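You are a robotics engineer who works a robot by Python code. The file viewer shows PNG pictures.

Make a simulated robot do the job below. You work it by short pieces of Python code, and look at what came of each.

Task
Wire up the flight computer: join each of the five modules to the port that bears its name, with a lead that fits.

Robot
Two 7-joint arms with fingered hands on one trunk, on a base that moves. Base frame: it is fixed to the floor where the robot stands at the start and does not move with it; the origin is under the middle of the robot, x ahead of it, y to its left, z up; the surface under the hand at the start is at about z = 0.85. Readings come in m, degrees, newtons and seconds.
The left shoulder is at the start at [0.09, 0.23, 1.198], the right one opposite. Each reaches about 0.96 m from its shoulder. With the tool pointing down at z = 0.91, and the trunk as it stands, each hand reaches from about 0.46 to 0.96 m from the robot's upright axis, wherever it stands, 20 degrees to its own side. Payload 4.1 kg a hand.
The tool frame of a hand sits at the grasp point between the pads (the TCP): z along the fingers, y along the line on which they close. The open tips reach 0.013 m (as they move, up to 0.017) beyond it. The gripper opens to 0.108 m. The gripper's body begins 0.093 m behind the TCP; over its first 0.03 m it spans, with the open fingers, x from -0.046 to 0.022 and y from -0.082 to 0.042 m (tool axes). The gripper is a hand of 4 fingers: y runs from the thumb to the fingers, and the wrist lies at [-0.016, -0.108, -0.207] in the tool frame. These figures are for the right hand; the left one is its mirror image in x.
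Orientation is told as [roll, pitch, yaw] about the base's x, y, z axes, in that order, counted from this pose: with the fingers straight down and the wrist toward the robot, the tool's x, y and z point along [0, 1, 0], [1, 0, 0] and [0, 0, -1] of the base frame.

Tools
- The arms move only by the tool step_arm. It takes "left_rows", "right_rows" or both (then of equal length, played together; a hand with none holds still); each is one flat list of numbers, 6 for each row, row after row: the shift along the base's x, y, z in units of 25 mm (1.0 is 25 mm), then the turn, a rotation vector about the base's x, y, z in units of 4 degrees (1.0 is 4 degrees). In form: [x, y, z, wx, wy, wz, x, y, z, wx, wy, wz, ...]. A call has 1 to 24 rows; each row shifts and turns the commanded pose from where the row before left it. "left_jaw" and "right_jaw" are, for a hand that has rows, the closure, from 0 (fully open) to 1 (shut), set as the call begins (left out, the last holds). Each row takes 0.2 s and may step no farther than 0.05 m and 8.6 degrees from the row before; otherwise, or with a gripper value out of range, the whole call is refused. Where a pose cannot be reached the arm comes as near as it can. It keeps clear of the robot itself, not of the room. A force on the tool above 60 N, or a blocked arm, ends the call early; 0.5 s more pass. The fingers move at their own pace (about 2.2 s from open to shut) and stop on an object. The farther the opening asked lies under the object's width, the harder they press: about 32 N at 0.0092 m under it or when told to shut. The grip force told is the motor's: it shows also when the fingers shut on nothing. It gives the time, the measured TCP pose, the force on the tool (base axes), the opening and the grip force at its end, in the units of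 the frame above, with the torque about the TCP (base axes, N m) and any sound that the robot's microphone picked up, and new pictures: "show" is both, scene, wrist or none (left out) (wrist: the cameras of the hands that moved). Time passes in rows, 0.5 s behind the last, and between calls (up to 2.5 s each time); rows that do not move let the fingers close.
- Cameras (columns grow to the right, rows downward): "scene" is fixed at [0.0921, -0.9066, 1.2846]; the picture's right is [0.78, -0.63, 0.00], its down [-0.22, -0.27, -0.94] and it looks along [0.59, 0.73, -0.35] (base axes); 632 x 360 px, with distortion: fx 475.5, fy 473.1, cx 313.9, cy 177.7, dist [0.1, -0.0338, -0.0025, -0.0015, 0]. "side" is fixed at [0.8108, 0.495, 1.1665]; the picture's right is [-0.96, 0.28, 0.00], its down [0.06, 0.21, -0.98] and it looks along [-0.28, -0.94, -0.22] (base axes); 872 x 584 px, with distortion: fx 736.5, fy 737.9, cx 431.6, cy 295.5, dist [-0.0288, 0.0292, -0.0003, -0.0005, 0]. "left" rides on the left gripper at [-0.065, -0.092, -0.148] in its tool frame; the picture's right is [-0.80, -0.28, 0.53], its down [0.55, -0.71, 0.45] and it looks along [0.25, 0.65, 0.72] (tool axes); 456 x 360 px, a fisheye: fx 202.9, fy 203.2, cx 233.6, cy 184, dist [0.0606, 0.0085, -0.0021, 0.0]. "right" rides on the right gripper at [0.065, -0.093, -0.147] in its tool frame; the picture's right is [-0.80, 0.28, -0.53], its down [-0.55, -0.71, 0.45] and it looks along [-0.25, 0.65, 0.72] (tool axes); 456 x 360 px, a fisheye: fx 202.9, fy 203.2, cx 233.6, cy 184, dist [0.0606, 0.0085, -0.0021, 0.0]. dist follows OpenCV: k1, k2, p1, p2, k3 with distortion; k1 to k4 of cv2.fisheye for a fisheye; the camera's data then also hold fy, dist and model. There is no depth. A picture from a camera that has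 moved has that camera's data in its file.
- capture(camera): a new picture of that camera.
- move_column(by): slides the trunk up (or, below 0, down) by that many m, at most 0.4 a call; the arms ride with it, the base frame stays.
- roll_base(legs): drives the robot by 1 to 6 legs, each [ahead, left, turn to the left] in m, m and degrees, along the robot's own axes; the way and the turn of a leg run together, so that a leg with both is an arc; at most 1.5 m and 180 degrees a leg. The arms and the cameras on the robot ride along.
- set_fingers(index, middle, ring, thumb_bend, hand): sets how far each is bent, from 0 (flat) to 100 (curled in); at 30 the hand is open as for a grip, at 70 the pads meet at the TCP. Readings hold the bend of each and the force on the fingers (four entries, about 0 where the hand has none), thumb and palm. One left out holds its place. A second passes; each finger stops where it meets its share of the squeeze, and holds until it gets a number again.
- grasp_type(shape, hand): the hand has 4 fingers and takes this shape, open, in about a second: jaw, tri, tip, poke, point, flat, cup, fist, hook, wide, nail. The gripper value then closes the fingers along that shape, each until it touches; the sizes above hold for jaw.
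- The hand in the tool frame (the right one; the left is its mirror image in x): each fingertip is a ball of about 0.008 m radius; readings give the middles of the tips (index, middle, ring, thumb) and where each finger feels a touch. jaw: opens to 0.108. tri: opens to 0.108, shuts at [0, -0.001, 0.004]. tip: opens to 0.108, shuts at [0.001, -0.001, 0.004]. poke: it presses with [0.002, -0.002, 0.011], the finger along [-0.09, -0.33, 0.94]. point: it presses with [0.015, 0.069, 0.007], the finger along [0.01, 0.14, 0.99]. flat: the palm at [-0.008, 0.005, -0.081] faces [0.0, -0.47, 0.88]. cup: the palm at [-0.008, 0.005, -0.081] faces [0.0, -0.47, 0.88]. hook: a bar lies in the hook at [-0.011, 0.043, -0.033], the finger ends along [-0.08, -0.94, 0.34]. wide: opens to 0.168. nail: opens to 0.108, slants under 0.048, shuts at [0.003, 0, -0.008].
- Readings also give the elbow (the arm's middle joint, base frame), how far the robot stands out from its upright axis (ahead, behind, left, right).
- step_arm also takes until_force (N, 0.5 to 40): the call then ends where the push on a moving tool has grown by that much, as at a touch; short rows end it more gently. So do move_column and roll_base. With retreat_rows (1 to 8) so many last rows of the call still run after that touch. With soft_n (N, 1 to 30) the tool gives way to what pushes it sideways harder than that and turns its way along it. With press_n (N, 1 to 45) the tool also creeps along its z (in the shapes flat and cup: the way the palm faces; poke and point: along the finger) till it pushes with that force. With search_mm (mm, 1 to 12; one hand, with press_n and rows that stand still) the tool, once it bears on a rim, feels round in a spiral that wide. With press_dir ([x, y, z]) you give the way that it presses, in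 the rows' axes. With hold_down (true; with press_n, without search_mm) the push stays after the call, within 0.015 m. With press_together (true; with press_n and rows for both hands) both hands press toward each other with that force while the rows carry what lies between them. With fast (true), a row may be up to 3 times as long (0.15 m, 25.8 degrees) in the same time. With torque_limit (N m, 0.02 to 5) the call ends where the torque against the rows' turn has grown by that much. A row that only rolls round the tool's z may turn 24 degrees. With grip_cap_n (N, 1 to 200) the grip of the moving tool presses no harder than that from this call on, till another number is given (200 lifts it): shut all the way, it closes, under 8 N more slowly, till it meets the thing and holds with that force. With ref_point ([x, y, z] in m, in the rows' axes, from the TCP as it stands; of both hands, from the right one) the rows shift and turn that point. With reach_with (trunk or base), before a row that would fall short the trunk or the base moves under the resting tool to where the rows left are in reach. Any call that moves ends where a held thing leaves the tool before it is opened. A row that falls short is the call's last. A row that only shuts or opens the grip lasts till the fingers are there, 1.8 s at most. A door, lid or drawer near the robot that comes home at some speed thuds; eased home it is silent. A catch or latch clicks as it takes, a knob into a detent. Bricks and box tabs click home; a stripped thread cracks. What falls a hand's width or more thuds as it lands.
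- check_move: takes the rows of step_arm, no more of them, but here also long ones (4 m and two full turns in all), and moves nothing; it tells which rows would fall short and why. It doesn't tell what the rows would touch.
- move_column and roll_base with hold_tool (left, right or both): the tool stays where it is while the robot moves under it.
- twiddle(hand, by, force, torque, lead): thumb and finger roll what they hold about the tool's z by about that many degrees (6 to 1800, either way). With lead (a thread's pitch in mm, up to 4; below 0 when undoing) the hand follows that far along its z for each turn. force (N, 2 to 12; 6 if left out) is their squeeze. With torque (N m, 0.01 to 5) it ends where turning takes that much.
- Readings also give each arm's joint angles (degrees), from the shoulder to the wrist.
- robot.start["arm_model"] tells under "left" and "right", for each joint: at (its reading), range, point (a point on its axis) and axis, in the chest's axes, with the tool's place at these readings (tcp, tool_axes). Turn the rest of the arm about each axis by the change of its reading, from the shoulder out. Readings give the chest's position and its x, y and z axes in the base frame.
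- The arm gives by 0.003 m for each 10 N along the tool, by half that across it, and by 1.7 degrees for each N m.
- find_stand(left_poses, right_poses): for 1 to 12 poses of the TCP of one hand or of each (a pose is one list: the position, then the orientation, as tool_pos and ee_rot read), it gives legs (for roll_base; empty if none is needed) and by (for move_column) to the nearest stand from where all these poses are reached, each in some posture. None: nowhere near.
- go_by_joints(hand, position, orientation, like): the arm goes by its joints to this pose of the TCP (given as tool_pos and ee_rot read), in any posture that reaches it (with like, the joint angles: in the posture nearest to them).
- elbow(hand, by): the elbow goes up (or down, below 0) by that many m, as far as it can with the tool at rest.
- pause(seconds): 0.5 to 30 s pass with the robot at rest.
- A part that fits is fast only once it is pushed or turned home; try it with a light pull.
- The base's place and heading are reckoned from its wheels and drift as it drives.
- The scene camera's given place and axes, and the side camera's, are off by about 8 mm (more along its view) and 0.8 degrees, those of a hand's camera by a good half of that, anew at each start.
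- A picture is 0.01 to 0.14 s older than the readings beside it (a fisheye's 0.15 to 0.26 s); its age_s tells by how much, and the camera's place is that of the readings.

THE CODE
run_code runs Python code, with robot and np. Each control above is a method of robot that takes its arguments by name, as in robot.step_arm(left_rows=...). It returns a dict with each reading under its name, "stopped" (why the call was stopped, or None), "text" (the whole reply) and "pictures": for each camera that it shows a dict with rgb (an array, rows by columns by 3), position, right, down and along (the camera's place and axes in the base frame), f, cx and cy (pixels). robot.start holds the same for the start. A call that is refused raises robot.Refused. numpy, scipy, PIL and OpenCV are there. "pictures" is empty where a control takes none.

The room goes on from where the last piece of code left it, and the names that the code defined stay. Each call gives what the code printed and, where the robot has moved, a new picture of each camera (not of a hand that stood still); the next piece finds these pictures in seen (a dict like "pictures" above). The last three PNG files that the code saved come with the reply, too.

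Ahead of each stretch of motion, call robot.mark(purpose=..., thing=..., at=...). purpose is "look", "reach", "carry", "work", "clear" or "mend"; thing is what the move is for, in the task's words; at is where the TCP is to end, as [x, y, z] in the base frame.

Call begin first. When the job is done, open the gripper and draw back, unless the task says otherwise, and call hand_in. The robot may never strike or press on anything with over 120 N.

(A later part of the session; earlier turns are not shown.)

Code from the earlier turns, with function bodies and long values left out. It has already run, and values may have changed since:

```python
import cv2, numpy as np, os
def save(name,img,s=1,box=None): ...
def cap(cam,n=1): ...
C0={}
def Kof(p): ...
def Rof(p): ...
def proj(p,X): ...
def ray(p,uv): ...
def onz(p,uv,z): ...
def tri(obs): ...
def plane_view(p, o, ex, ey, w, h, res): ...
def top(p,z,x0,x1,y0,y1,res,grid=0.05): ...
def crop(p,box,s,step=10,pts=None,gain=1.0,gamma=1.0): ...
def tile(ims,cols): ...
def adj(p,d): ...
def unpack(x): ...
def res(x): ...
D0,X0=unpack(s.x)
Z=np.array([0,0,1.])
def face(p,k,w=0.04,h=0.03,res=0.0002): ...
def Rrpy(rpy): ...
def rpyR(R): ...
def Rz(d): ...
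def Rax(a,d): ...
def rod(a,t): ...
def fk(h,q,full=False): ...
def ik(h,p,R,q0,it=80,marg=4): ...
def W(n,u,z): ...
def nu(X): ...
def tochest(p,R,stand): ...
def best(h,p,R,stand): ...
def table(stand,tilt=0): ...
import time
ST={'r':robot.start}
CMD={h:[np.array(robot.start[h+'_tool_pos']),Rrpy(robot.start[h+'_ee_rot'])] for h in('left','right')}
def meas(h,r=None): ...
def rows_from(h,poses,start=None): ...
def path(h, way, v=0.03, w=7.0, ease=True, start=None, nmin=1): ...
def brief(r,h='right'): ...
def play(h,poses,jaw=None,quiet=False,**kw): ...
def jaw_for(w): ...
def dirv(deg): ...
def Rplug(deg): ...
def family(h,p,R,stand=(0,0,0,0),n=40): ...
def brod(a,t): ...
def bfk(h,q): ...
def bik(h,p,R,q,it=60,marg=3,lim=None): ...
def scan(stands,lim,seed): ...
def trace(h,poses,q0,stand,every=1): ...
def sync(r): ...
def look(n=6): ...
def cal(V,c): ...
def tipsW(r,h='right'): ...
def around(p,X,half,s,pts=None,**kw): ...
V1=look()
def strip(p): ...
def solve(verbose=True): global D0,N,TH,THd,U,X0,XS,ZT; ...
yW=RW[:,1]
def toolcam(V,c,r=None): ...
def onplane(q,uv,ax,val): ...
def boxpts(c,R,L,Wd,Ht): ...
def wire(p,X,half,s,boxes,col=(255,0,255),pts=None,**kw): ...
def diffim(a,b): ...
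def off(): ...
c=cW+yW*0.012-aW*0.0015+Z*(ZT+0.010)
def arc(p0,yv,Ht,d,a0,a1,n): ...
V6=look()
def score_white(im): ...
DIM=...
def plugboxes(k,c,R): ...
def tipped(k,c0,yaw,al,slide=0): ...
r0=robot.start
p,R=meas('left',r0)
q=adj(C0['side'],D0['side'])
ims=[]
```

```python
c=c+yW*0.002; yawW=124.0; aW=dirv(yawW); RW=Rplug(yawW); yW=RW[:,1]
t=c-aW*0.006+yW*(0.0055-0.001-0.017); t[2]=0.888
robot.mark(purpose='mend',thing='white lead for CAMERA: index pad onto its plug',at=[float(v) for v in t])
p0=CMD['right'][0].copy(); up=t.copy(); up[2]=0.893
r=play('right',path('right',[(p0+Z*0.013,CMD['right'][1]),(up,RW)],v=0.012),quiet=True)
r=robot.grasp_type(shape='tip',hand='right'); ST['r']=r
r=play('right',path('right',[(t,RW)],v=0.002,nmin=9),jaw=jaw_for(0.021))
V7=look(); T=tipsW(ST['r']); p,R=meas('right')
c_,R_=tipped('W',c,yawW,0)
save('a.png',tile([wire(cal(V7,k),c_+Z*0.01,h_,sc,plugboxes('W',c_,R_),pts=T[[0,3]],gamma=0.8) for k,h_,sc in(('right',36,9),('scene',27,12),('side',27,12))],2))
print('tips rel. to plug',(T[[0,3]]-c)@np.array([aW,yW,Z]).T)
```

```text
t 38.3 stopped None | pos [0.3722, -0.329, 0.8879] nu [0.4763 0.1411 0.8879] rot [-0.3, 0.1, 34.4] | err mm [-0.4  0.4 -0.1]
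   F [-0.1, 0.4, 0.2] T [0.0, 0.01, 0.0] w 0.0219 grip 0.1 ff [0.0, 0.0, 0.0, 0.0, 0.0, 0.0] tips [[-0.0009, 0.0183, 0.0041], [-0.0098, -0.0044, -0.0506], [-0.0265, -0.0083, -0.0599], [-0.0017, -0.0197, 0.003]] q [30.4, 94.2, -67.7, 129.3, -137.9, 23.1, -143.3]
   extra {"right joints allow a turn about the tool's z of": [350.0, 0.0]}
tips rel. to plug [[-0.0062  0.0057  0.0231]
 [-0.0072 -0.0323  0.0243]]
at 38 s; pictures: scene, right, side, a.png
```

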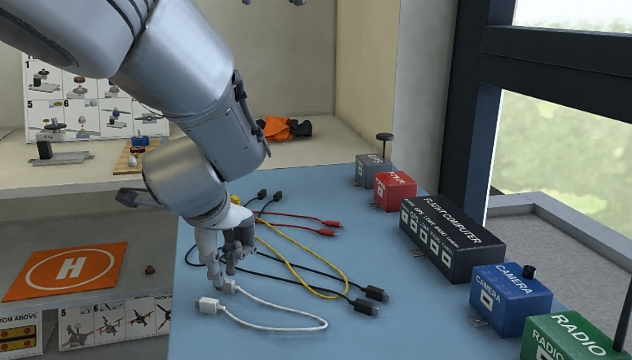

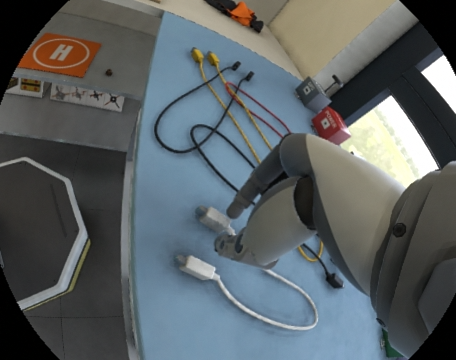

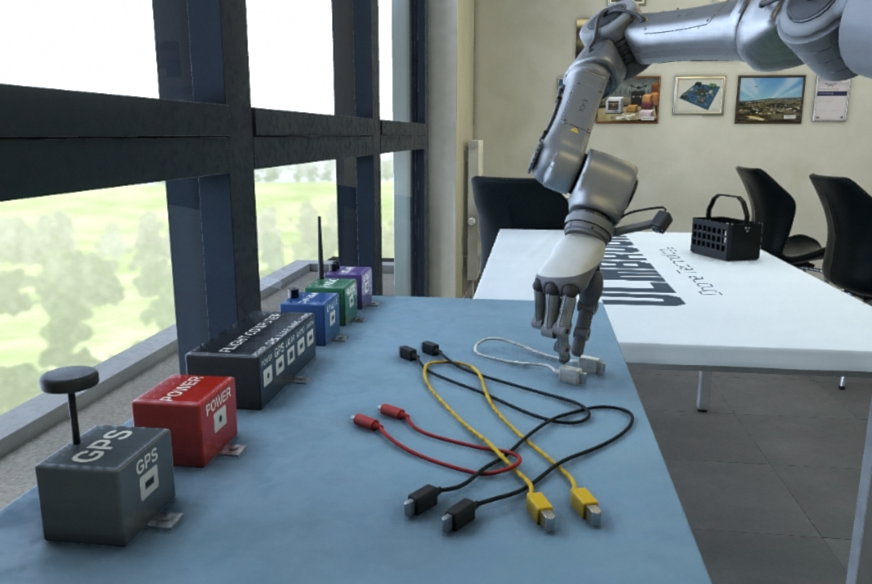

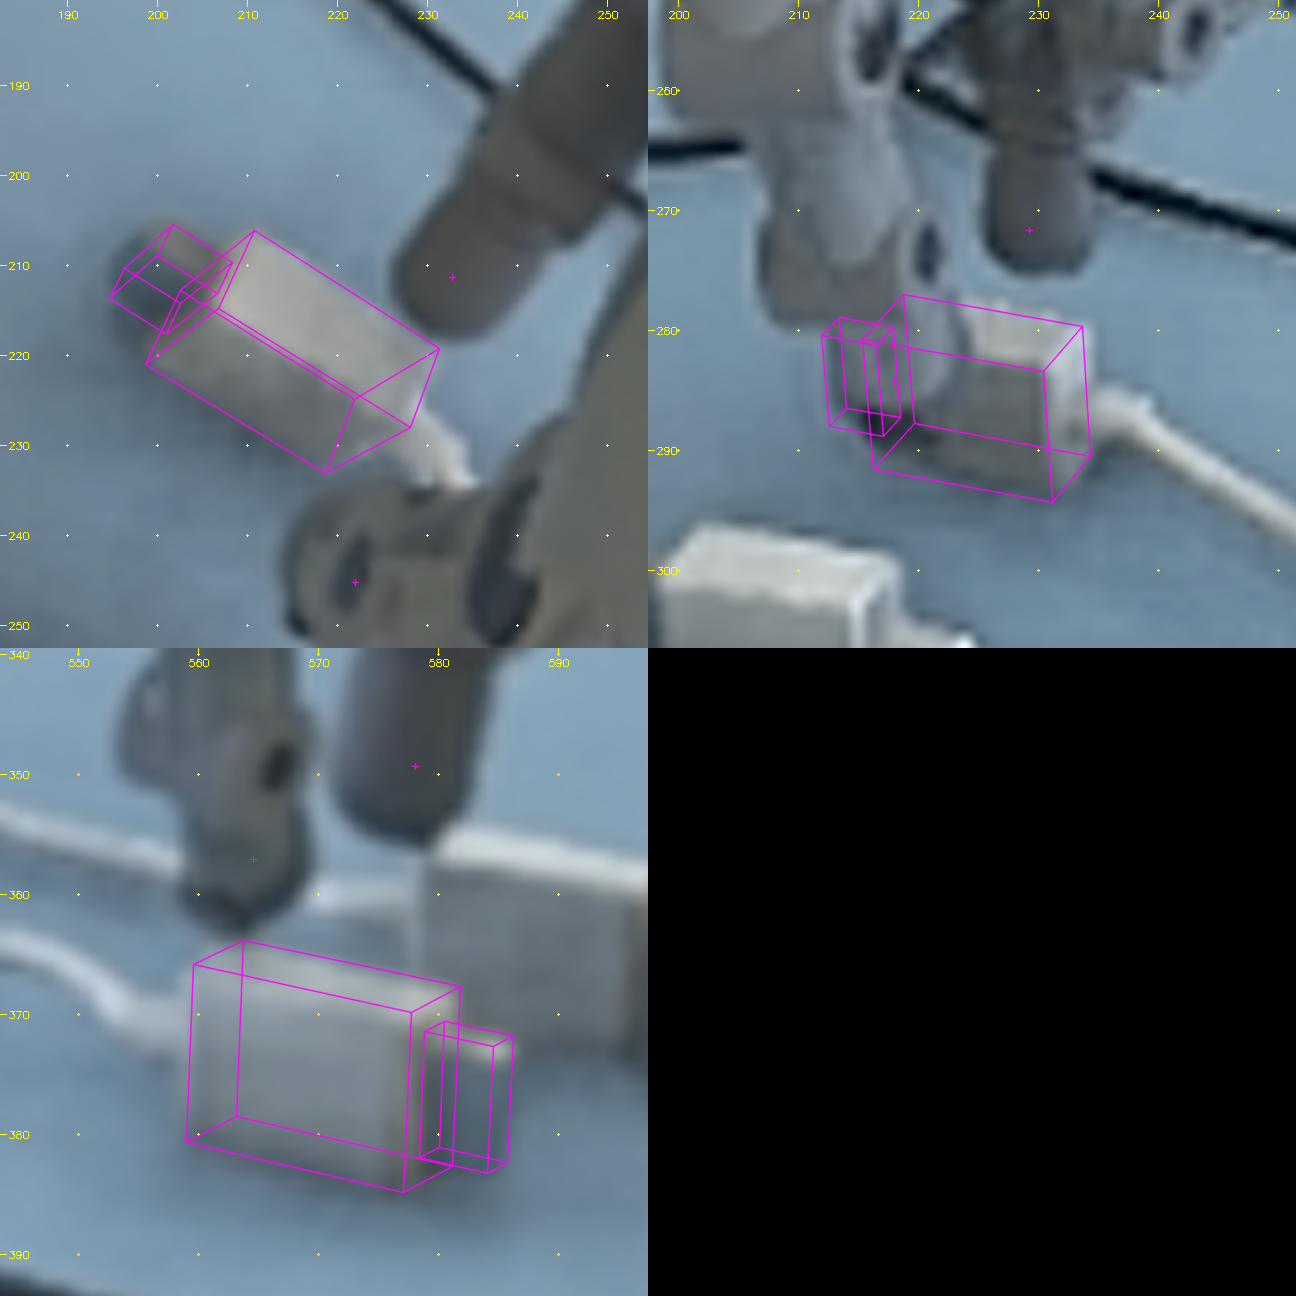

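```python
robot.mark(purpose='work',thing='white lead for CAMERA: roll its plug flat',at=[0.386,-0.32,0.88])
p0=CMD['right'][0].copy()
a1=p0-yW*0.002-Z*0.0025; a2=a1-Z*0.007
r=play('right',[(a1,RW)]+path('right',[(a2,RW)],v=0.0015,start=(a1,RW),ease=False),until_force=1.5)
pTouch=CMD['right'][0].copy(); CMD['right'][1]=RW
def ballarc(Ht,Tk,d0,al,rb=0.008):
    a=np.radians(al); ae=min(a,(Tk-d0)/rb); d=d0+rb*ae
    return np.array([Ht*np.sin(a)-d*np.cos(a)+rb*np.sin(ae),Ht*np.cos(a)+d*np.sin(a)+rb*np.cos(ae)])
f0=ballarc(0.020,0.011,0.0018,0)
ps=[(pTouch,RW)]+[(pTouch+yW*(ballarc(0.020,0.011,0.0018,a)-f0)[0]+Z*(ballarc(0.020,0.011,0.0018,a)-f0)[1],RW) for a in np.linspace(0,42,8)[1:]]
r=play('right',ps,press_n=3)
print((np.array(r['right_tool_pos'])-pTouch)@np.array([aW,yW,Z]).T,ballarc(0.020,0.011,0.0018,42)-f0)
V8=look(); T=tipsW(ST['r']); p,R=meas('right')
c_,R_=tipped('W',c,yawW,42)
save('a.png',tile([wire(cal(V8,k),c_+Z*0.005,h_,sc,plugboxes('W',c_,R_),pts=T[[0,3]],gamma=0.8) for k,h_,sc in(('right',36,9),('scene',27,12),('side',27,12))],2))
```

```text
t 39.6 stopped stopped in row 4 (right hand): the force on the tool changed by as much as was asked; the commanded pose now lies on the row's line, as far along as the tool got | pos [0.3698, -0.3301, 0.8847] nu [0.4746 0.1431 0.8847] rot [-0.3, 0.0, 34.4] | err mm [0. 0. 0.]
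   F [-0.4, -0.9, 2.2] T [0.03, -0.08, -0.01] w 0.0202 grip 0.0 ff [1.9, 0.0, 0.0, 0.0, 0.0, 0.1] tips [[0.0003, 0.0181, 0.0047], [-0.0098, -0.0044, -0.0506], [-0.0265, -0.0083, -0.0599], [-0.0017, -0.0197, 0.003]] q [29.5, 94.0, -67.5, 129.1, -139.0, 22.8, -142.7]
   extra {'right_touch': [[0.0029, 0.0202, 0.0143], None, None, None], "right joints allow a turn about the tool's z of": [350.0, 0.0], 'stopped in row 4 (right hand)': "the force on the tool changed by as much as was asked; the commanded pose now lies on the row's line, as far along as the tool got"}
t 41.7 stopped None | pos [0.3837, -0.323, 0.8802] nu [0.4842 0.1308 0.8802] rot [-0.3, 0.1, 34.4] | err mm [0. 0. 0.]
   F [0.3, 0.1, 0.8] T [0.0, 0.0, -0.02] w 0.0238 grip 0.1 ff [0.6, 0.0, 0.0, 0.1, 0.0, 0.0] tips [[0.0009, 0.018, 0.0038], [-0.0098, -0.0044, -0.0506], [-0.0265, -0.0083, -0.0599], [-0.0017, -0.0197, 0.003]] q [30.8, 91.5, -67.6, 127.7, -138.0, 24.5, -143.6]
   extra {'right_touch': [[0.0005, 0.0136, 0.0094], None, None, None], "right joints allow a turn about the tool's z of": [90.0, 0.0]}
[-0.0019  0.0155 -0.0045] [ 0.0148 -0.0021]
at 42 s; pictures: scene, right, side, a.png
```

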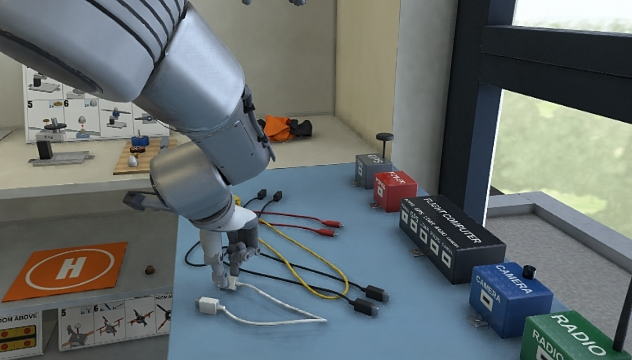

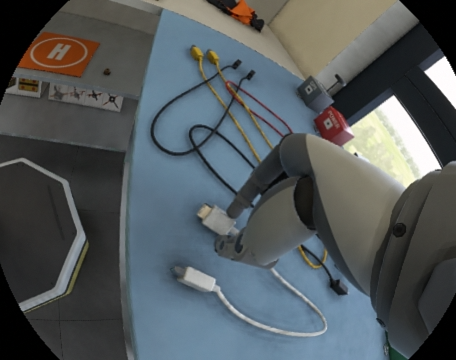

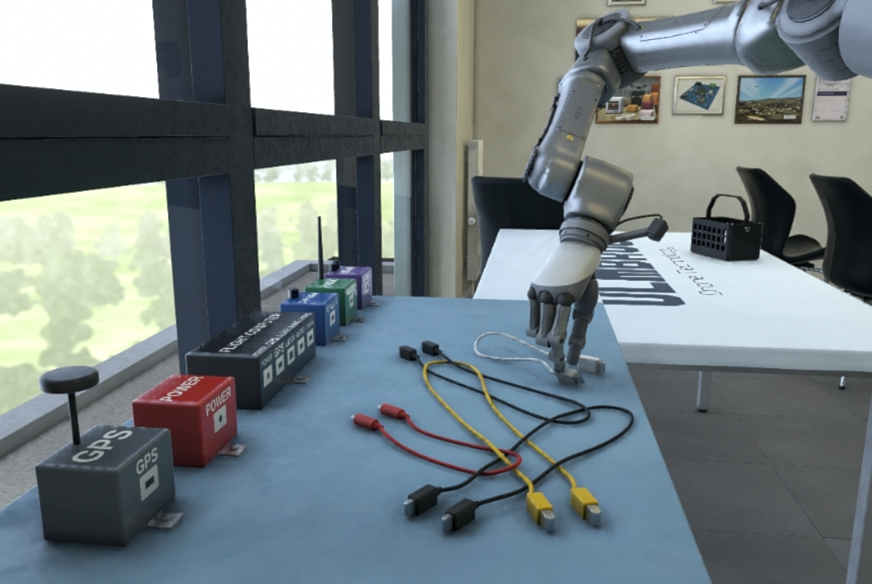

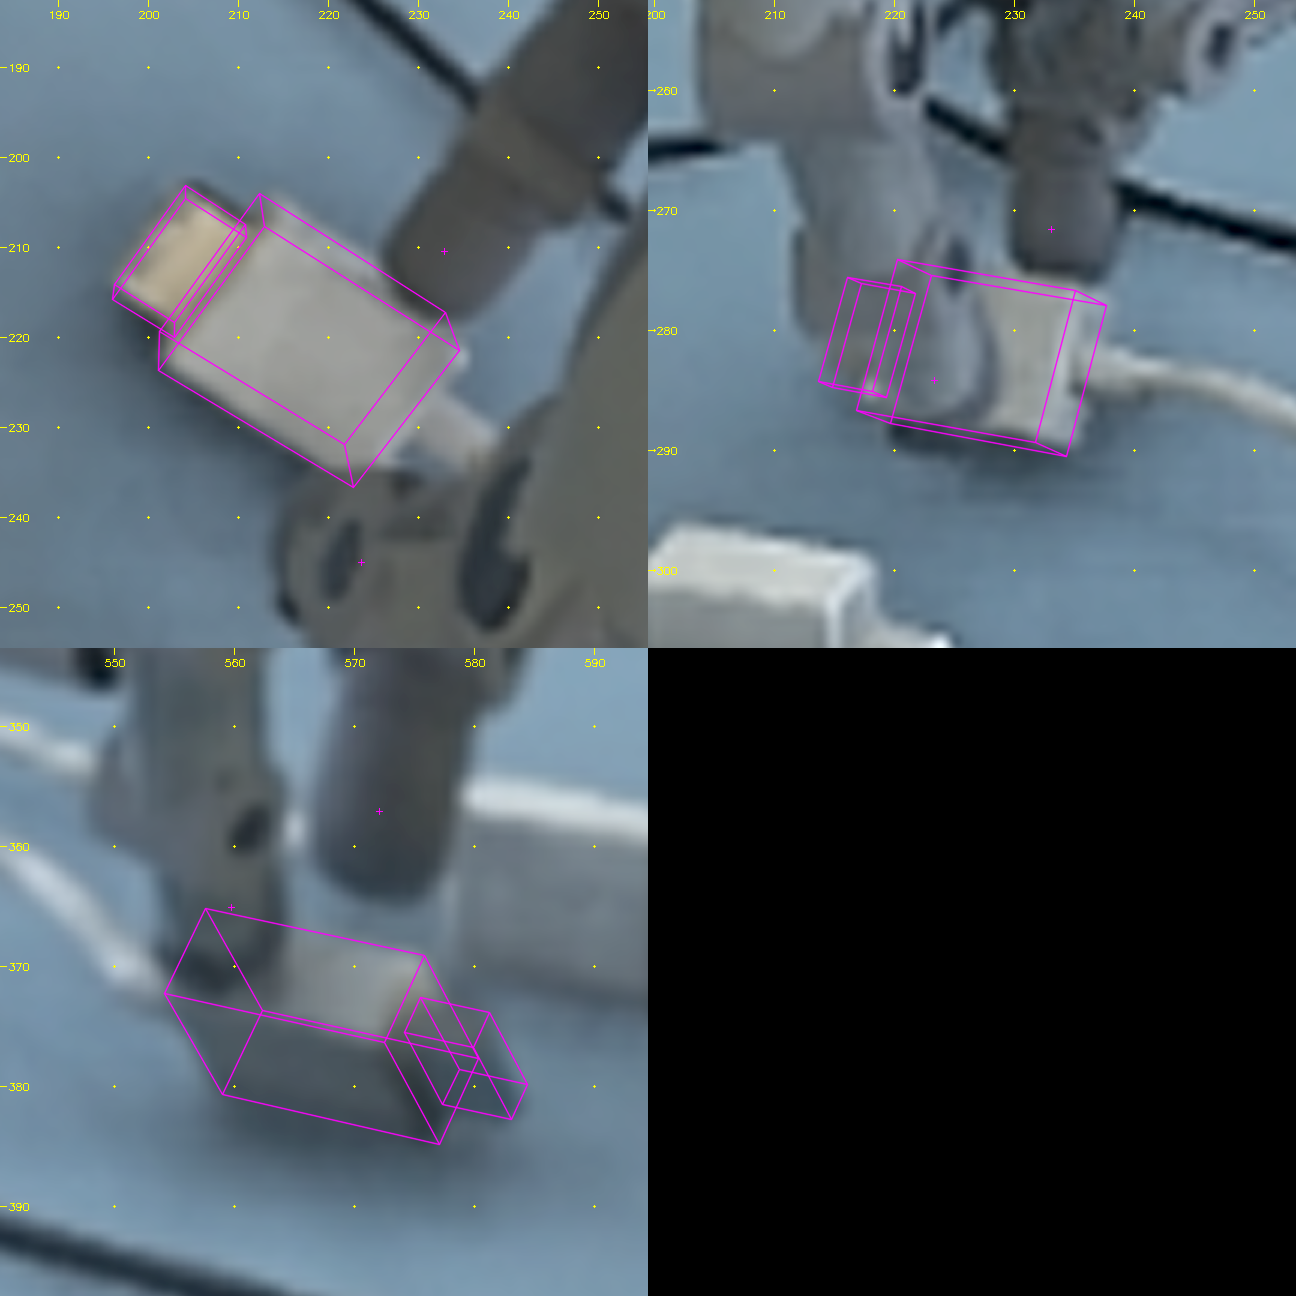

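```python
p0=CMD['right'][0].copy()
way=[(p0+yW*dy+Z*dz,RW) for dy,dz in((0.0035,-0.0028),(0.0065,-0.007),(0.0085,-0.0115))]
r=play('right',path('right',way,v=0.0025,ease=False),until_force=8)
V9=look(); T=tipsW(ST['r']); p,R=meas('right')
c_,R_=tipped('W',c,yawW,85,-0.005)
save('a.png',tile([wire(cal(V9,k),c_+Z*0.005,h_,sc,plugboxes('W',c_,R_),pts=T[[0,3]],gamma=0.8) for k,h_,sc in(('right',36,9),('scene',27,12),('side',27,12))],2))
```

```text
t 43.3 stopped None | pos [0.3899, -0.3169, 0.8675] nu [0.4872 0.1227 0.8675] rot [0.4, 0.1, 33.7] | err mm [-0.8  1.3 -1.2]
   F [0.6, 0.2, -0.1] T [-0.01, -0.01, 0.01] w 0.0203 grip 0.1 ff [0.0, 0.0, 0.0, 0.1, 0.0, 0.1] tips [[-0.0005, 0.0182, 0.0053], [-0.0098, -0.0044, -0.0506], [-0.0265, -0.0083, -0.0599], [-0.0017, -0.0197, 0.003]] q [30.6, 89.0, -67.5, 125.9, -138.3, 25.3, -143.1]
   extra {"right joints allow a turn about the tool's z of": [90.0, 0.0]}
at 43 s; pictures: scene, right, side, a.png
```

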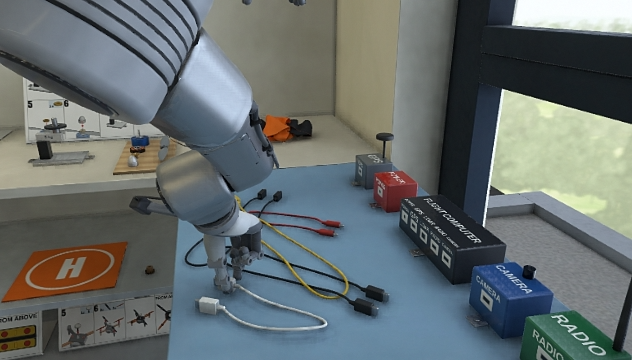

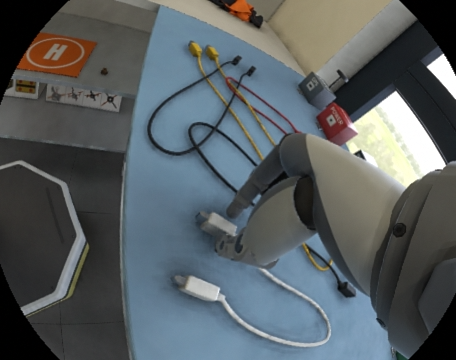

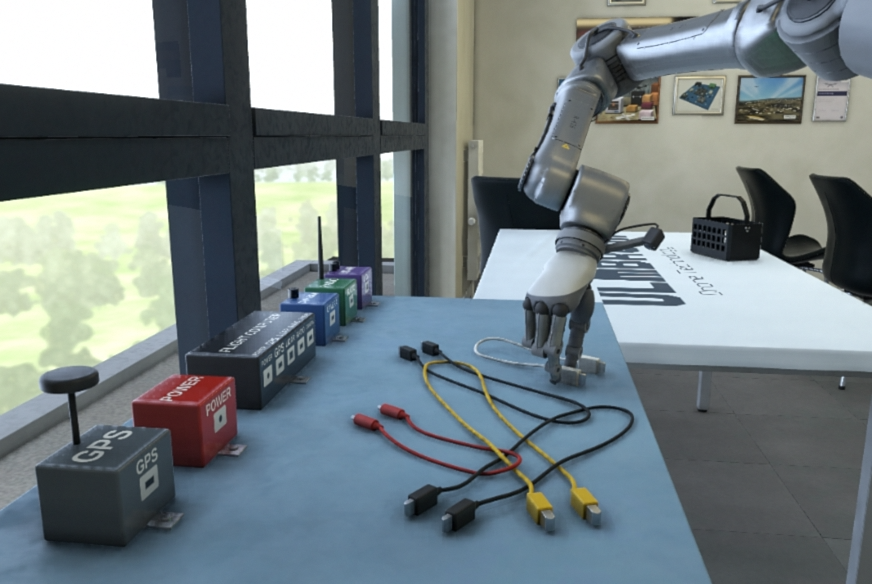

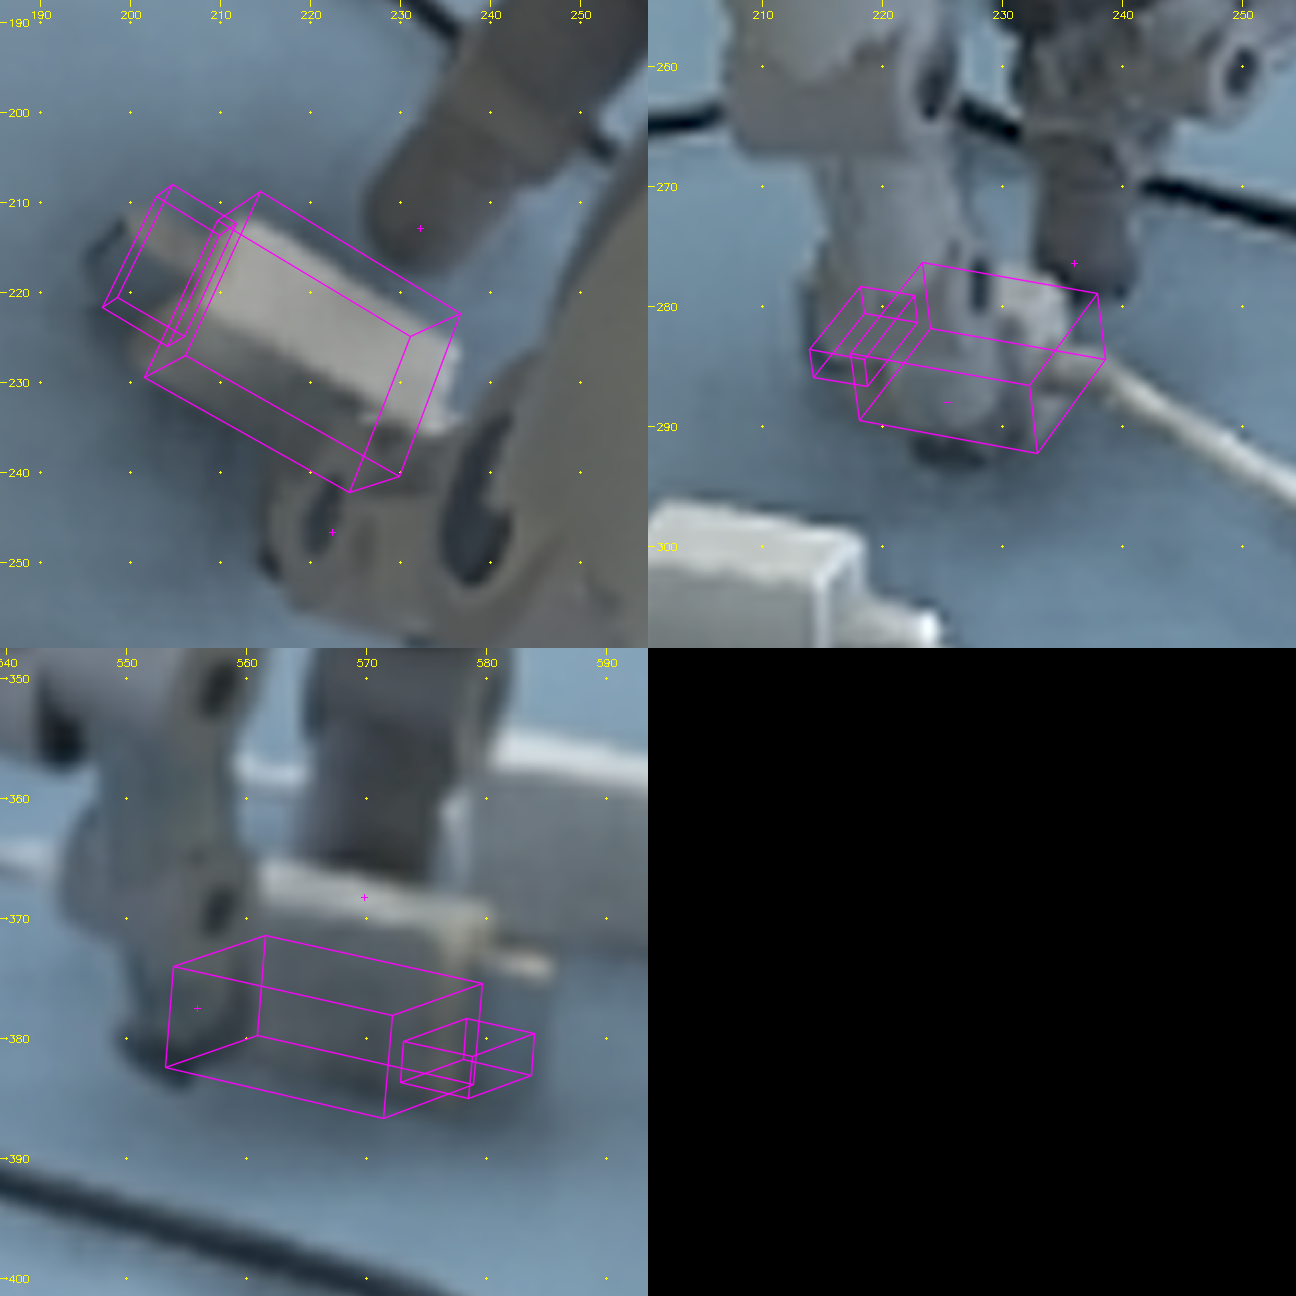

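```python
from scipy.ndimage import map_coordinates, gaussian_filter
from scipy.optimize import minimize
def box_edges(c,R,dims,cam,n=7,skip_face=None):
    hs=np.array(dims)/2; out=[]; vl=R.T@(cam-c)
    vis={(i,s_):(vl[i]*s_>hs[i]) for i in range(3) for s_ in(-1,1)}
    for i in range(3):
        j,k=[m for m in range(3) if m!=i]
        for sj in(-1,1):
            for sk in(-1,1):
                nv=vis[(j,sj)]+0+vis[(k,sk)]
                if nv==0: continue
                if skip_face is not None and skip_face in((j,sj),(k,sk)): continue
                m=max(3,int(dims[i]/0.002))
                P_=np.zeros((m,3)); P_[:,i]=np.linspace(-1,1,m)*(hs[i]-0.001); P_[:,j]=sj*(hs[j]-0.0002); P_[:,k]=sk*(hs[k]-0.0002)
                out.append((c+P_@R.T,R[:,i],1.0 if nv==1 else 0.5))
    return out
def prep(p,X,half=45,s=4):
    c=proj(p,X); x0=int(round(c[0]-half)); y0=int(round(c[1]-half))
    im=crop(p,(x0,y0,x0+2*half,y0+2*half),s,step=0).astype(np.float32); im=np.sqrt(im+4)
    g=cv2.GaussianBlur(im,(0,0),1.5)
    return dict(p=p,o=np.array([x0,y0]),s=s,gx=cv2.Sobel(g,-1,1,0),gy=cv2.Sobel(g,-1,0,1))
def edge_score(I,edges,occ=None):
    Xs=np.concatenate([e[0] for e in edges]); ds=np.concatenate([np.tile(e[1],(len(e[0]),1)) for e in edges]); w=np.concatenate([np.full(len(e[0]),e[2]) for e in edges])
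    uv=proj(I['p'],Xs); t=proj(I['p'],Xs+ds*0.001)-uv; L=np.linalg.norm(t,axis=1); nn=np.c_[-t[:,1],t[:,0]]/L[:,None]
    m=((uv+0.5-I['o'])*I['s']-0.5).astype(np.float32)
    gx=cv2.remap(I['gx'],m[None,:,0],m[None,:,1],cv2.INTER_LINEAR)[0]; gy=cv2.remap(I['gy'],m[None,:,0],m[None,:,1],cv2.INTER_LINEAR)[0]
    g=np.linalg.norm(gx*nn[:,:1]+gy*nn[:,1:],axis=1)
    if occ is not None:
        for Cc,rr in occ:
            v=Xs-I['p']['position']; dist=np.linalg.norm(v,axis=1); v=v/dist[:,None]; dc=Cc-I['p']['position']; al=v@dc
            w=w*~((np.linalg.norm(dc-al[:,None]*v,axis=1)<rr)&(al<dist+0.002))
    return (np.sqrt(g+0.05)*w*np.minimum(L,1.0)).sum()/max(1e-6,(w*np.minimum(L,1.0)).sum()+3)
def hand_occ(r):
    p,R=meas('right',r); T=np.array(r['right_fingertips']); o=[]
    for f in np.linspace(0,1,8):
        o.append((p+R@(T[0]+f*np.array([0.006,0.018,-0.05])),0.009+0.002*f)); o.append((p+R@(T[3]+f*np.array([-0.001,-0.008,-0.055])),0.0095+0.004*f))
    return o
def plug_edges(k,c,R,cam,nose=True):
    L,Wd,Tk,nl,nw,nt=DIM[k]; e=box_edges(c,R,(L,Wd,Tk),cam)
    if nose and (cam-c)@R[:,0]>-0.5*np.linalg.norm(cam-c): e+=[(a,b,0.6*w) for a,b,w in box_edges(c+R[:,0]*(L/2+nl/2),R,(nl,nw,nt*0.8),cam,skip_face=(0,-1))]
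    return e
def fit_plug(k,cs,c0,R0_,free,r=None,wts=None,rng_=0.002,tries=14):
    # cs: list of calibrated pictures; free: list of ('t',dir) or ('r',axis)
    Is=[prep(p,c0) for p in cs]; occ=hand_occ(r or ST['r']); wts=wts or [1]*len(cs)
    def pose(x):
        c=c0.copy(); R=R0_.copy()
        for v,(ty,d) in zip(x,free):
            if ty=='t': c=c+d*v*0.001
            else: R=Rax(d,v*3)@R
        return c,R
    def f(x):
        c,R=pose(x); return -sum(w*edge_score(I,plug_edges(k,c,R,I['p']['position']),occ) for I,w in zip(Is,wts))
    rs=np.random.default_rng(1); n=len(free)
    cand=[np.zeros(n)]+list(rs.uniform(-1,1,(40*n,n))*rng_*1000); cand.sort(key=f)
    o=[minimize(f,x0,method='Nelder-Mead',options=dict(initial_simplex=np.vstack([x0,x0+0.6*np.eye(n)]),xatol=0.03,fatol=1e-4,maxfev=60*n)) for x0 in cand[:3]]
    o.sort(key=lambda s_:s_.fun); return pose(o[0].x)+(o[0].fun,[np.round(s_.x,1).tolist() for s_ in o])
ex,ey=np.array([1.,0,0]),np.array([0,1.,0])
def show_plug(V,k,c_,R_,name='a.png',cs=('right','scene','side'),big=False):
    T=tipsW(V['r']); ims=[]
    for n_ in cs:
        q=cal(V,n_); pxmm=q['f']/np.linalg.norm(q['position']-c_)/1000; h_=int(round(30*pxmm)); s_=(640 if big else 470)/(2*h_)
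        ims.append(wire(q,c_,h_,s_,plugboxes(k,c_,R_),pts=T[[0,3]],gamma=0.75))
    save(name,tile(ims,2 if big else 3))
def heading(R): return np.degrees(np.arctan2(R[1,0],R[0,0]))
t=time.time()
c_,R_=tipped('W',c+yW*0.003,yawW,0)
c1,R1,f1,o=fit_plug('W',[cal(V9,k) for k in('right','scene','side')],c_,R_,[('t',ex),('t',ey),('r',Z)],wts=[2,1,1],rng_=0.003)
print(c1,heading(R1),f1,o,time.time()-t,(c1-c)@yW); show_plug(V9,'W',c1,R1)
```

```text
[ 0.3839 -0.3125  0.8607] 123.74843666001361 -5.827643040543129 [[1.8, 3.3, -0.1], [1.8, 3.3, -0.1], [2.6, 1.7, -0.6]] 3.6107571125030518 0.006343644695545549
at 43 s; pictures: a.png
```

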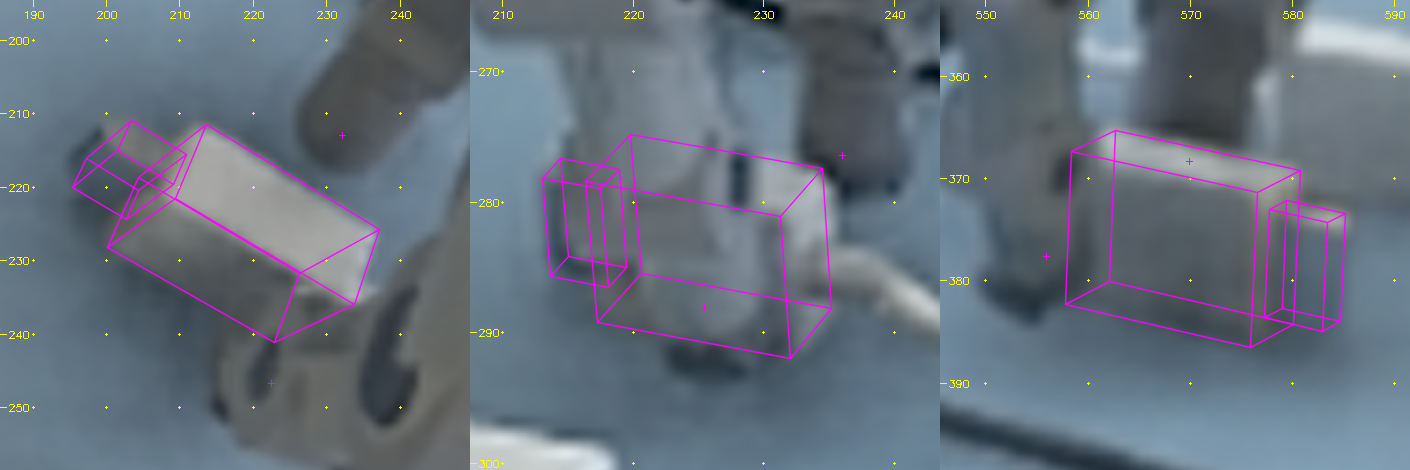

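```python
def thumb_pose(c,yaw,along,xi,h,phi,Tk,tth):
    # thumb ball centre at: `along` from the plug's middle, xi beyond the pivot edge (toward the thumb's side), h over the table
    a=dirv(yaw); Rl=Rplug(yaw); s_=-Rl[:,1]; R=Rax(a,phi)@Rl
    X=np.array([c[0],c[1],ZT])+a*along+s_*(Tk/2+xi)+Z*h
    return X-R@tth,R
cP,yawP=c1.copy(),heading(R1)
tth=np.array([-0.0013,-0.017,0.003])
tgt=thumb_pose(cP,yawP,-0.0055,-0.0025,0.020+0.008+0.004,20,0.011,tth)
p0,R0c=CMD['right']
mid=thumb_pose(cP,yawP,-0.0055,0.011,0.033,8,0.011,tth)
robot.mark(purpose='mend',thing='white lead for CAMERA: thumb pad onto its plug',at=[float(v) for v in tgt[0]])
ps=path('right',[(p0+Z*0.012,R0c),mid,tgt],v=0.008,w=4)
print(len(ps),robot.check_move(right_rows=rows_from('right',ps))['text'])
r=play('right',ps,jaw=jaw_for(0.0155),grip_cap_n=4)
V10=look(); T=tipsW(ST['r'])
c_,R_=tipped('W',cP,yawP,0)
c1,R1,f1,o=fit_plug('W',[cal(V10,k) for k in('right','scene','side')],c_,R_,[('t',ex),('t',ey),('r',Z)],wts=[2,1,1])
print(c1,heading(R1),f1,o); show_plug(V10,'W',c1,R1,big=True)
aP=dirv(yawP); sP=np.cross(Z,aP); print('tips (along, toward thumb, over table)',(T[[0,3]]-[c1[0],c1[1],ZT])@np.array([aP,sP,Z]).T)
```

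```text
9 every row is in reach
right fingertips at the last pose, as now bent (base frame): [[0.41, -0.299, 0.868], [0.415, -0.308, 0.928], [0.424, -0.323, 0.938], [0.382, -0.319, 0.882]]
t 45.5 stopped None | pos [0.3978, -0.3071, 0.8796] nu [0.4903 0.1104 0.8796] rot [0.6, 20.3, 33.6] | err mm [-0.1  1.1 -0.1]
   F [-0.6, 0.3, -0.6] T [0.01, 0.01, -0.01] w 0.0157 grip 0.0 ff [0.0, 0.1, 0.0, 0.0, 0.1, 0.0] tips [[0.0013, 0.0148, 0.0046], [-0.0098, -0.0044, -0.0506], [-0.0265, -0.0083, -0.0599], [0.0, -0.0164, 0.0032]] q [45.7, 81.0, -73.6, 120.5, -115.3, 49.2, -156.1]
   extra {"right joints allow a turn about the tool's z of": [340.0, -10.0]}
[ 0.3862 -0.3112  0.8607] 123.78343508597065 -5.327894836419318 [[2.3, 1.3, 0.0], [2.3, 1.3, 0.0], [2.3, 1.3, 0.0]]
tips (along, toward thumb, over table) [[-0.0017 -0.0242  0.0195]
 [-0.0029  0.0046  0.0316]]
at 46 s; pictures: scene, right, side, a.png
```

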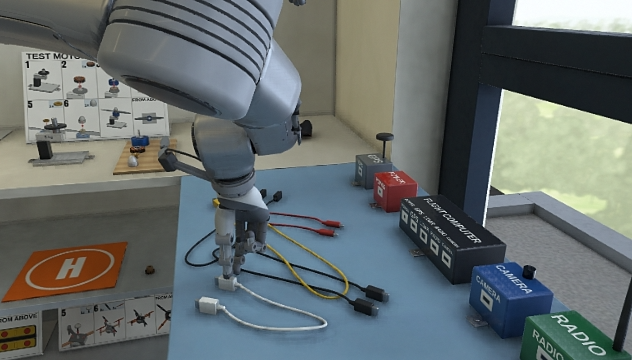

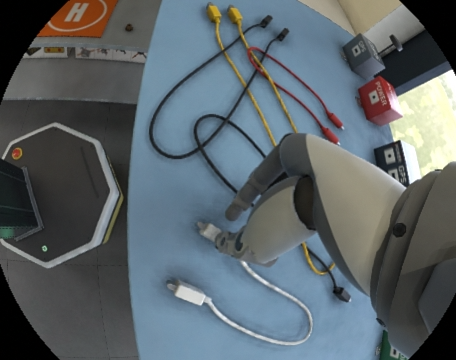

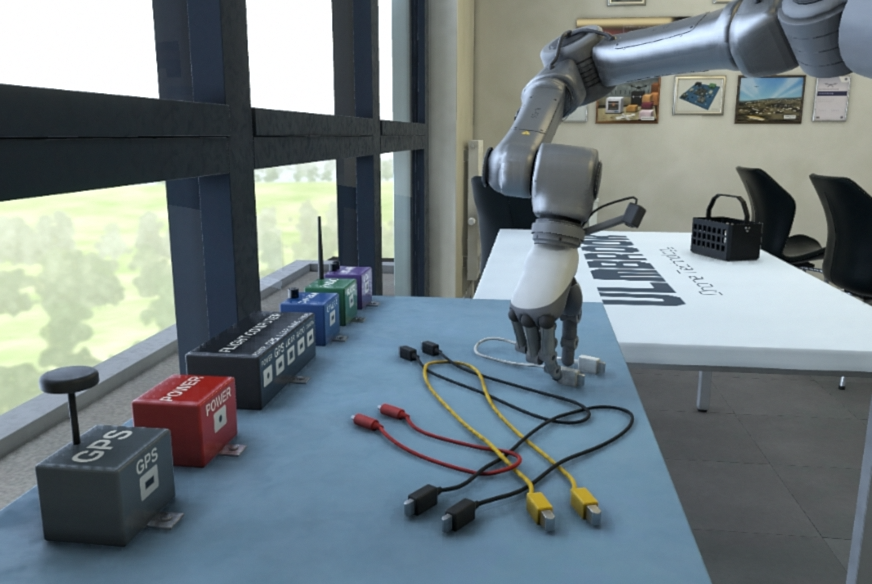

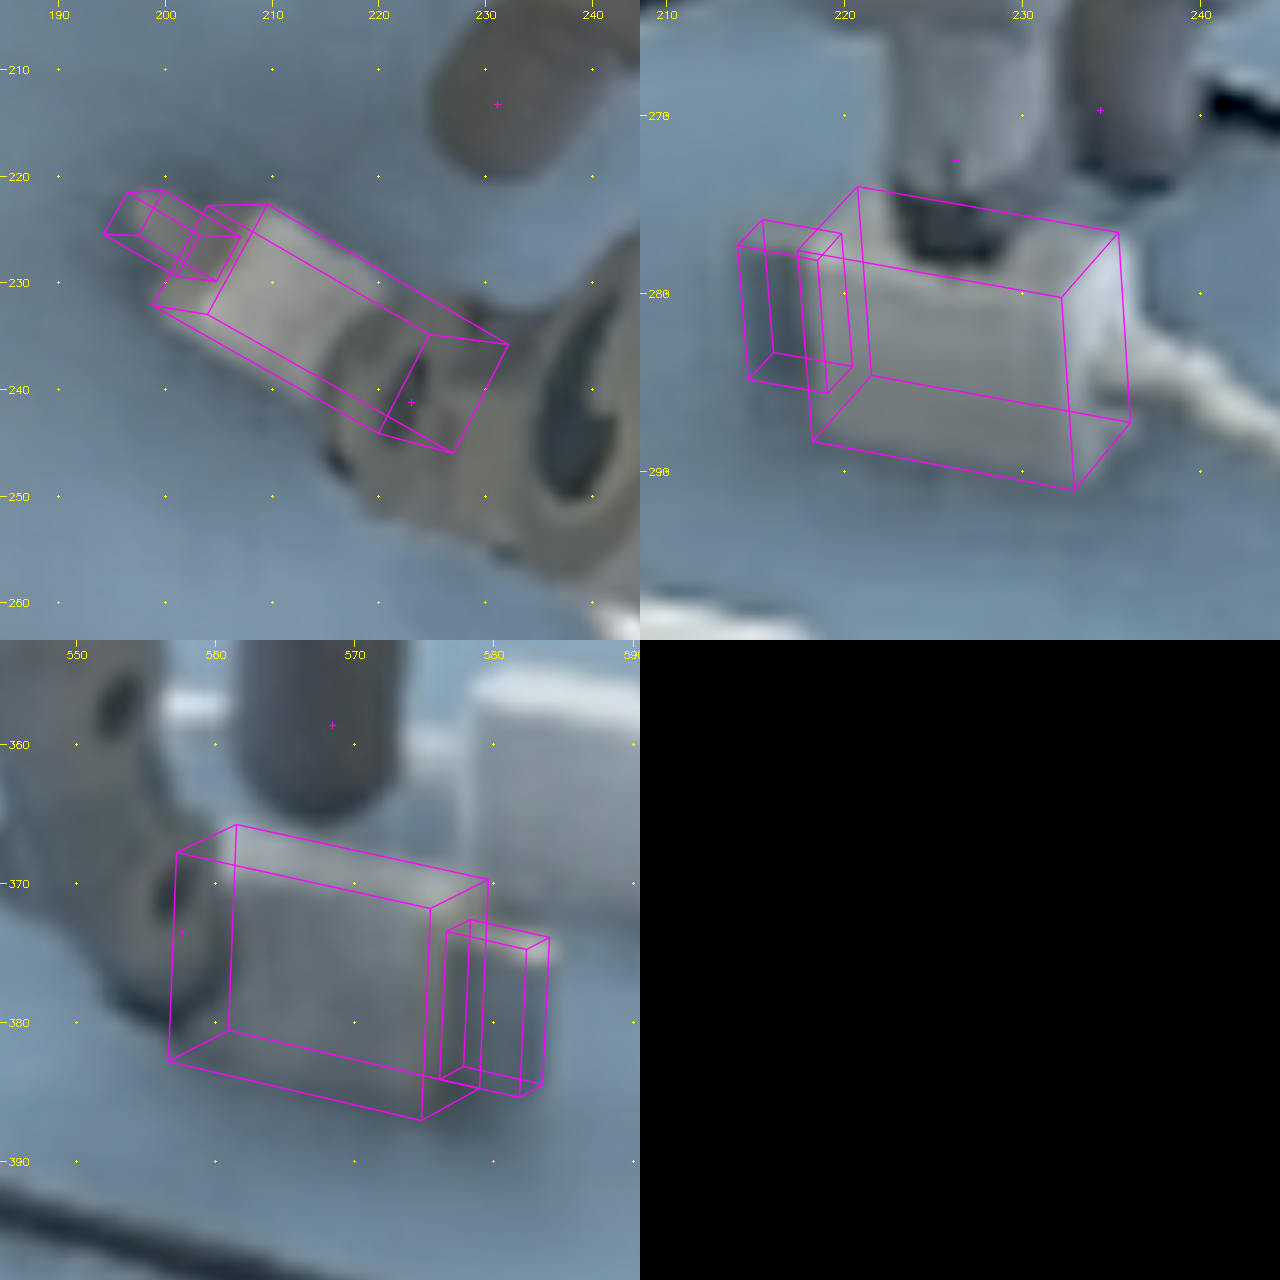

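```python
def roll_plan(k,d0,phi0,D,als,back=0.003,rb=0.008,hi_=0.0103):
    # thumb centre (xi, h) and hand lean for each plug angle
    Wd,Tk=DIM[k][1:3]; out=[]
    for al in als:
        phi=phi0
        for it in range(8):
            a=np.radians(al); rel=a-np.radians(phi0-phi); mig=min(rb*rel,Tk-d0); d=d0+mig; ae=a-(rel-mig/rb)
            xi=Wd*np.sin(a)-d*np.cos(a)+rb*np.sin(ae); h=Wd*np.cos(a)+d*np.sin(a)+rb*np.cos(ae)
            De=D if al<45 else D+(Wd+0.0152-D)*min(1,(al-45)/20)
            phi=min(phi0,np.degrees(np.arcsin((h-hi_)/De))-2.5)
        out.append((al,xi-back*max(0,al-45)/45,h,phi))
    return out
for row in roll_plan('W',0.0025,27,0.0312,np.arange(0,91,9)): print(np.round(np.array(row)*[1,1000,1000,1],1))
cP,yawP=c1.copy(),heading(R1); tth=np.array([0.0,-0.0164,0.0032]); o=off()
def TP(xi,h,phi): 
    p,R=thumb_pose(cP,yawP,-0.0055,xi,h,phi,0.011,tth); return p-o,R
robot.mark(purpose='work',thing='white lead for CAMERA: roll its plug flat into the pinch',at=[float(v) for v in TP(0.026,0.010,0)[0]])
a1=TP(-0.0025,0.0305,27); a2=TP(-0.0025,0.0245,27)
r=play('right',path('right',[a1],v=0.003,w=3.5,ease=False)+path('right',[a2],v=0.0015,start=a1,ease=False),until_force=1.5)
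T=tipsW(r); print('tips',(T[[0,3]]-[cP[0],cP[1],ZT])@np.array([aP,sP,Z]).T)
pl=roll_plan('W',0.0025,27,0.0312,np.linspace(0,45,8))
pT=CMD['right'][0].copy(); CMD['right'][1]=a1[1]; base=TP(*pl[0][1:])[0]
ps=[(pT+TP(*q_[1:])[0]-base,TP(*q_[1:])[1]) for q_ in pl]
r=play('right',ps,press_n=3)
T=tipsW(r); print('tips',(T[[0,3]]-[cP[0],cP[1],ZT])@np.array([aP,sP,Z]).T,'plan',pl[-1])
V11=look()
def tippedL(k,c0,yaw,al,slide=0):
    L,Wd,Tk=DIM[k][:3]; a=dirv(yaw); s_=np.cross(Z,a)
    Pv=np.array([c0[0],c0[1],ZT])+s_*(Tk/2+slide); Rr=Rax(a,-al)
    return Pv+Rr@(-s_*Tk/2+Z*Wd/2), Rr@np.array([a,Z,np.cross(a,Z)]).T
show_plug(V11,'W',*tippedL('W',cP,yawP,45),big=True)
```

```text
[ 0.  -2.5 28.  27. ]
[ 9.   0.7 28.2 27. ]
[18.   3.9 28.2 27. ]
[27.   7.1 27.8 27. ]
[36.  10.4 27.1 27. ]
[45.  13.6 26.  27. ]
[54.  16.6 24.  22.1]
[63.  19.3 21.4 16.1]
[72.  21.6 18.5 10.9]
[81.  23.6 15.   5.2]
[90.  25.  11.1 -1.1]
t 47.3 stopped stopped in row 6 (right hand): the force on the tool changed by as much as was asked; the commanded pose now lies on the row's line, as far along as the tool got | pos [0.4005, -0.3094, 0.8733] nu [0.4937 0.1114 0.8733] rot [0.3, 27.2, 33.5] | err mm [0. 0. 0.]
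   F [-0.8, 0.3, 2.1] T [-0.01, 0.04, 0.02] w 0.014 grip 0.0 ff [0.0, 0.0, 0.0, 0.1, 2.2, 0.0] tips [[0.0013, 0.0148, 0.0046], [-0.0098, -0.0044, -0.0506], [-0.0265, -0.0083, -0.0599], [-0.0005, -0.0162, 0.0044]] q [48.5, 77.1, -75.0, 116.6, -111.4, 56.7, -158.1]
   extra {'right_touch': [None, None, None, [-0.0002, -0.0126, 0.0103]], "right joints allow a turn about the tool's z of": [340.0, -10.0], 'stopped in row 6 (right hand)': "the force on the tool changed by as much as was asked; the commanded pose now lies on the row's line, as far along as the tool got"}
tips [[-0.0052 -0.024   0.0118]
 [-0.0068  0.0035  0.0261]]
t 49.3 stopped None | pos [0.3859, -0.3172, 0.8726] nu [0.4837 0.1246 0.8726] rot [0.2, 27.2, 33.5] | err mm [0. 0. 0.]
   F [-0.3, -0.5, 1.4] T [-0.03, 0.02, 0.01] w 0.0158 grip 0.0 ff [0.1, 0.0, 0.0, 0.0, 0.9, 0.1] tips [[0.0013, 0.0148, 0.0046], [-0.0098, -0.0044, -0.0506], [-0.0265, -0.0083, -0.0599], [0.0001, -0.0179, 0.0036]] q [47.2, 79.1, -75.2, 118.2, -112.2, 55.4, -158.1]
   extra {'right_touch': [None, None, None, [0.0, -0.0104, 0.006]], "right joints allow a turn about the tool's z of": [340.0, -10.0]}
tips [[-0.0035 -0.0075  0.0111]
 [-0.0046  0.0212  0.0269]] plan (np.float64(45.0), np.float64(0.013588339982098595), np.float64(0.02600963976434807), 27)
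at 49 s; pictures: scene, right, side, a.png
```

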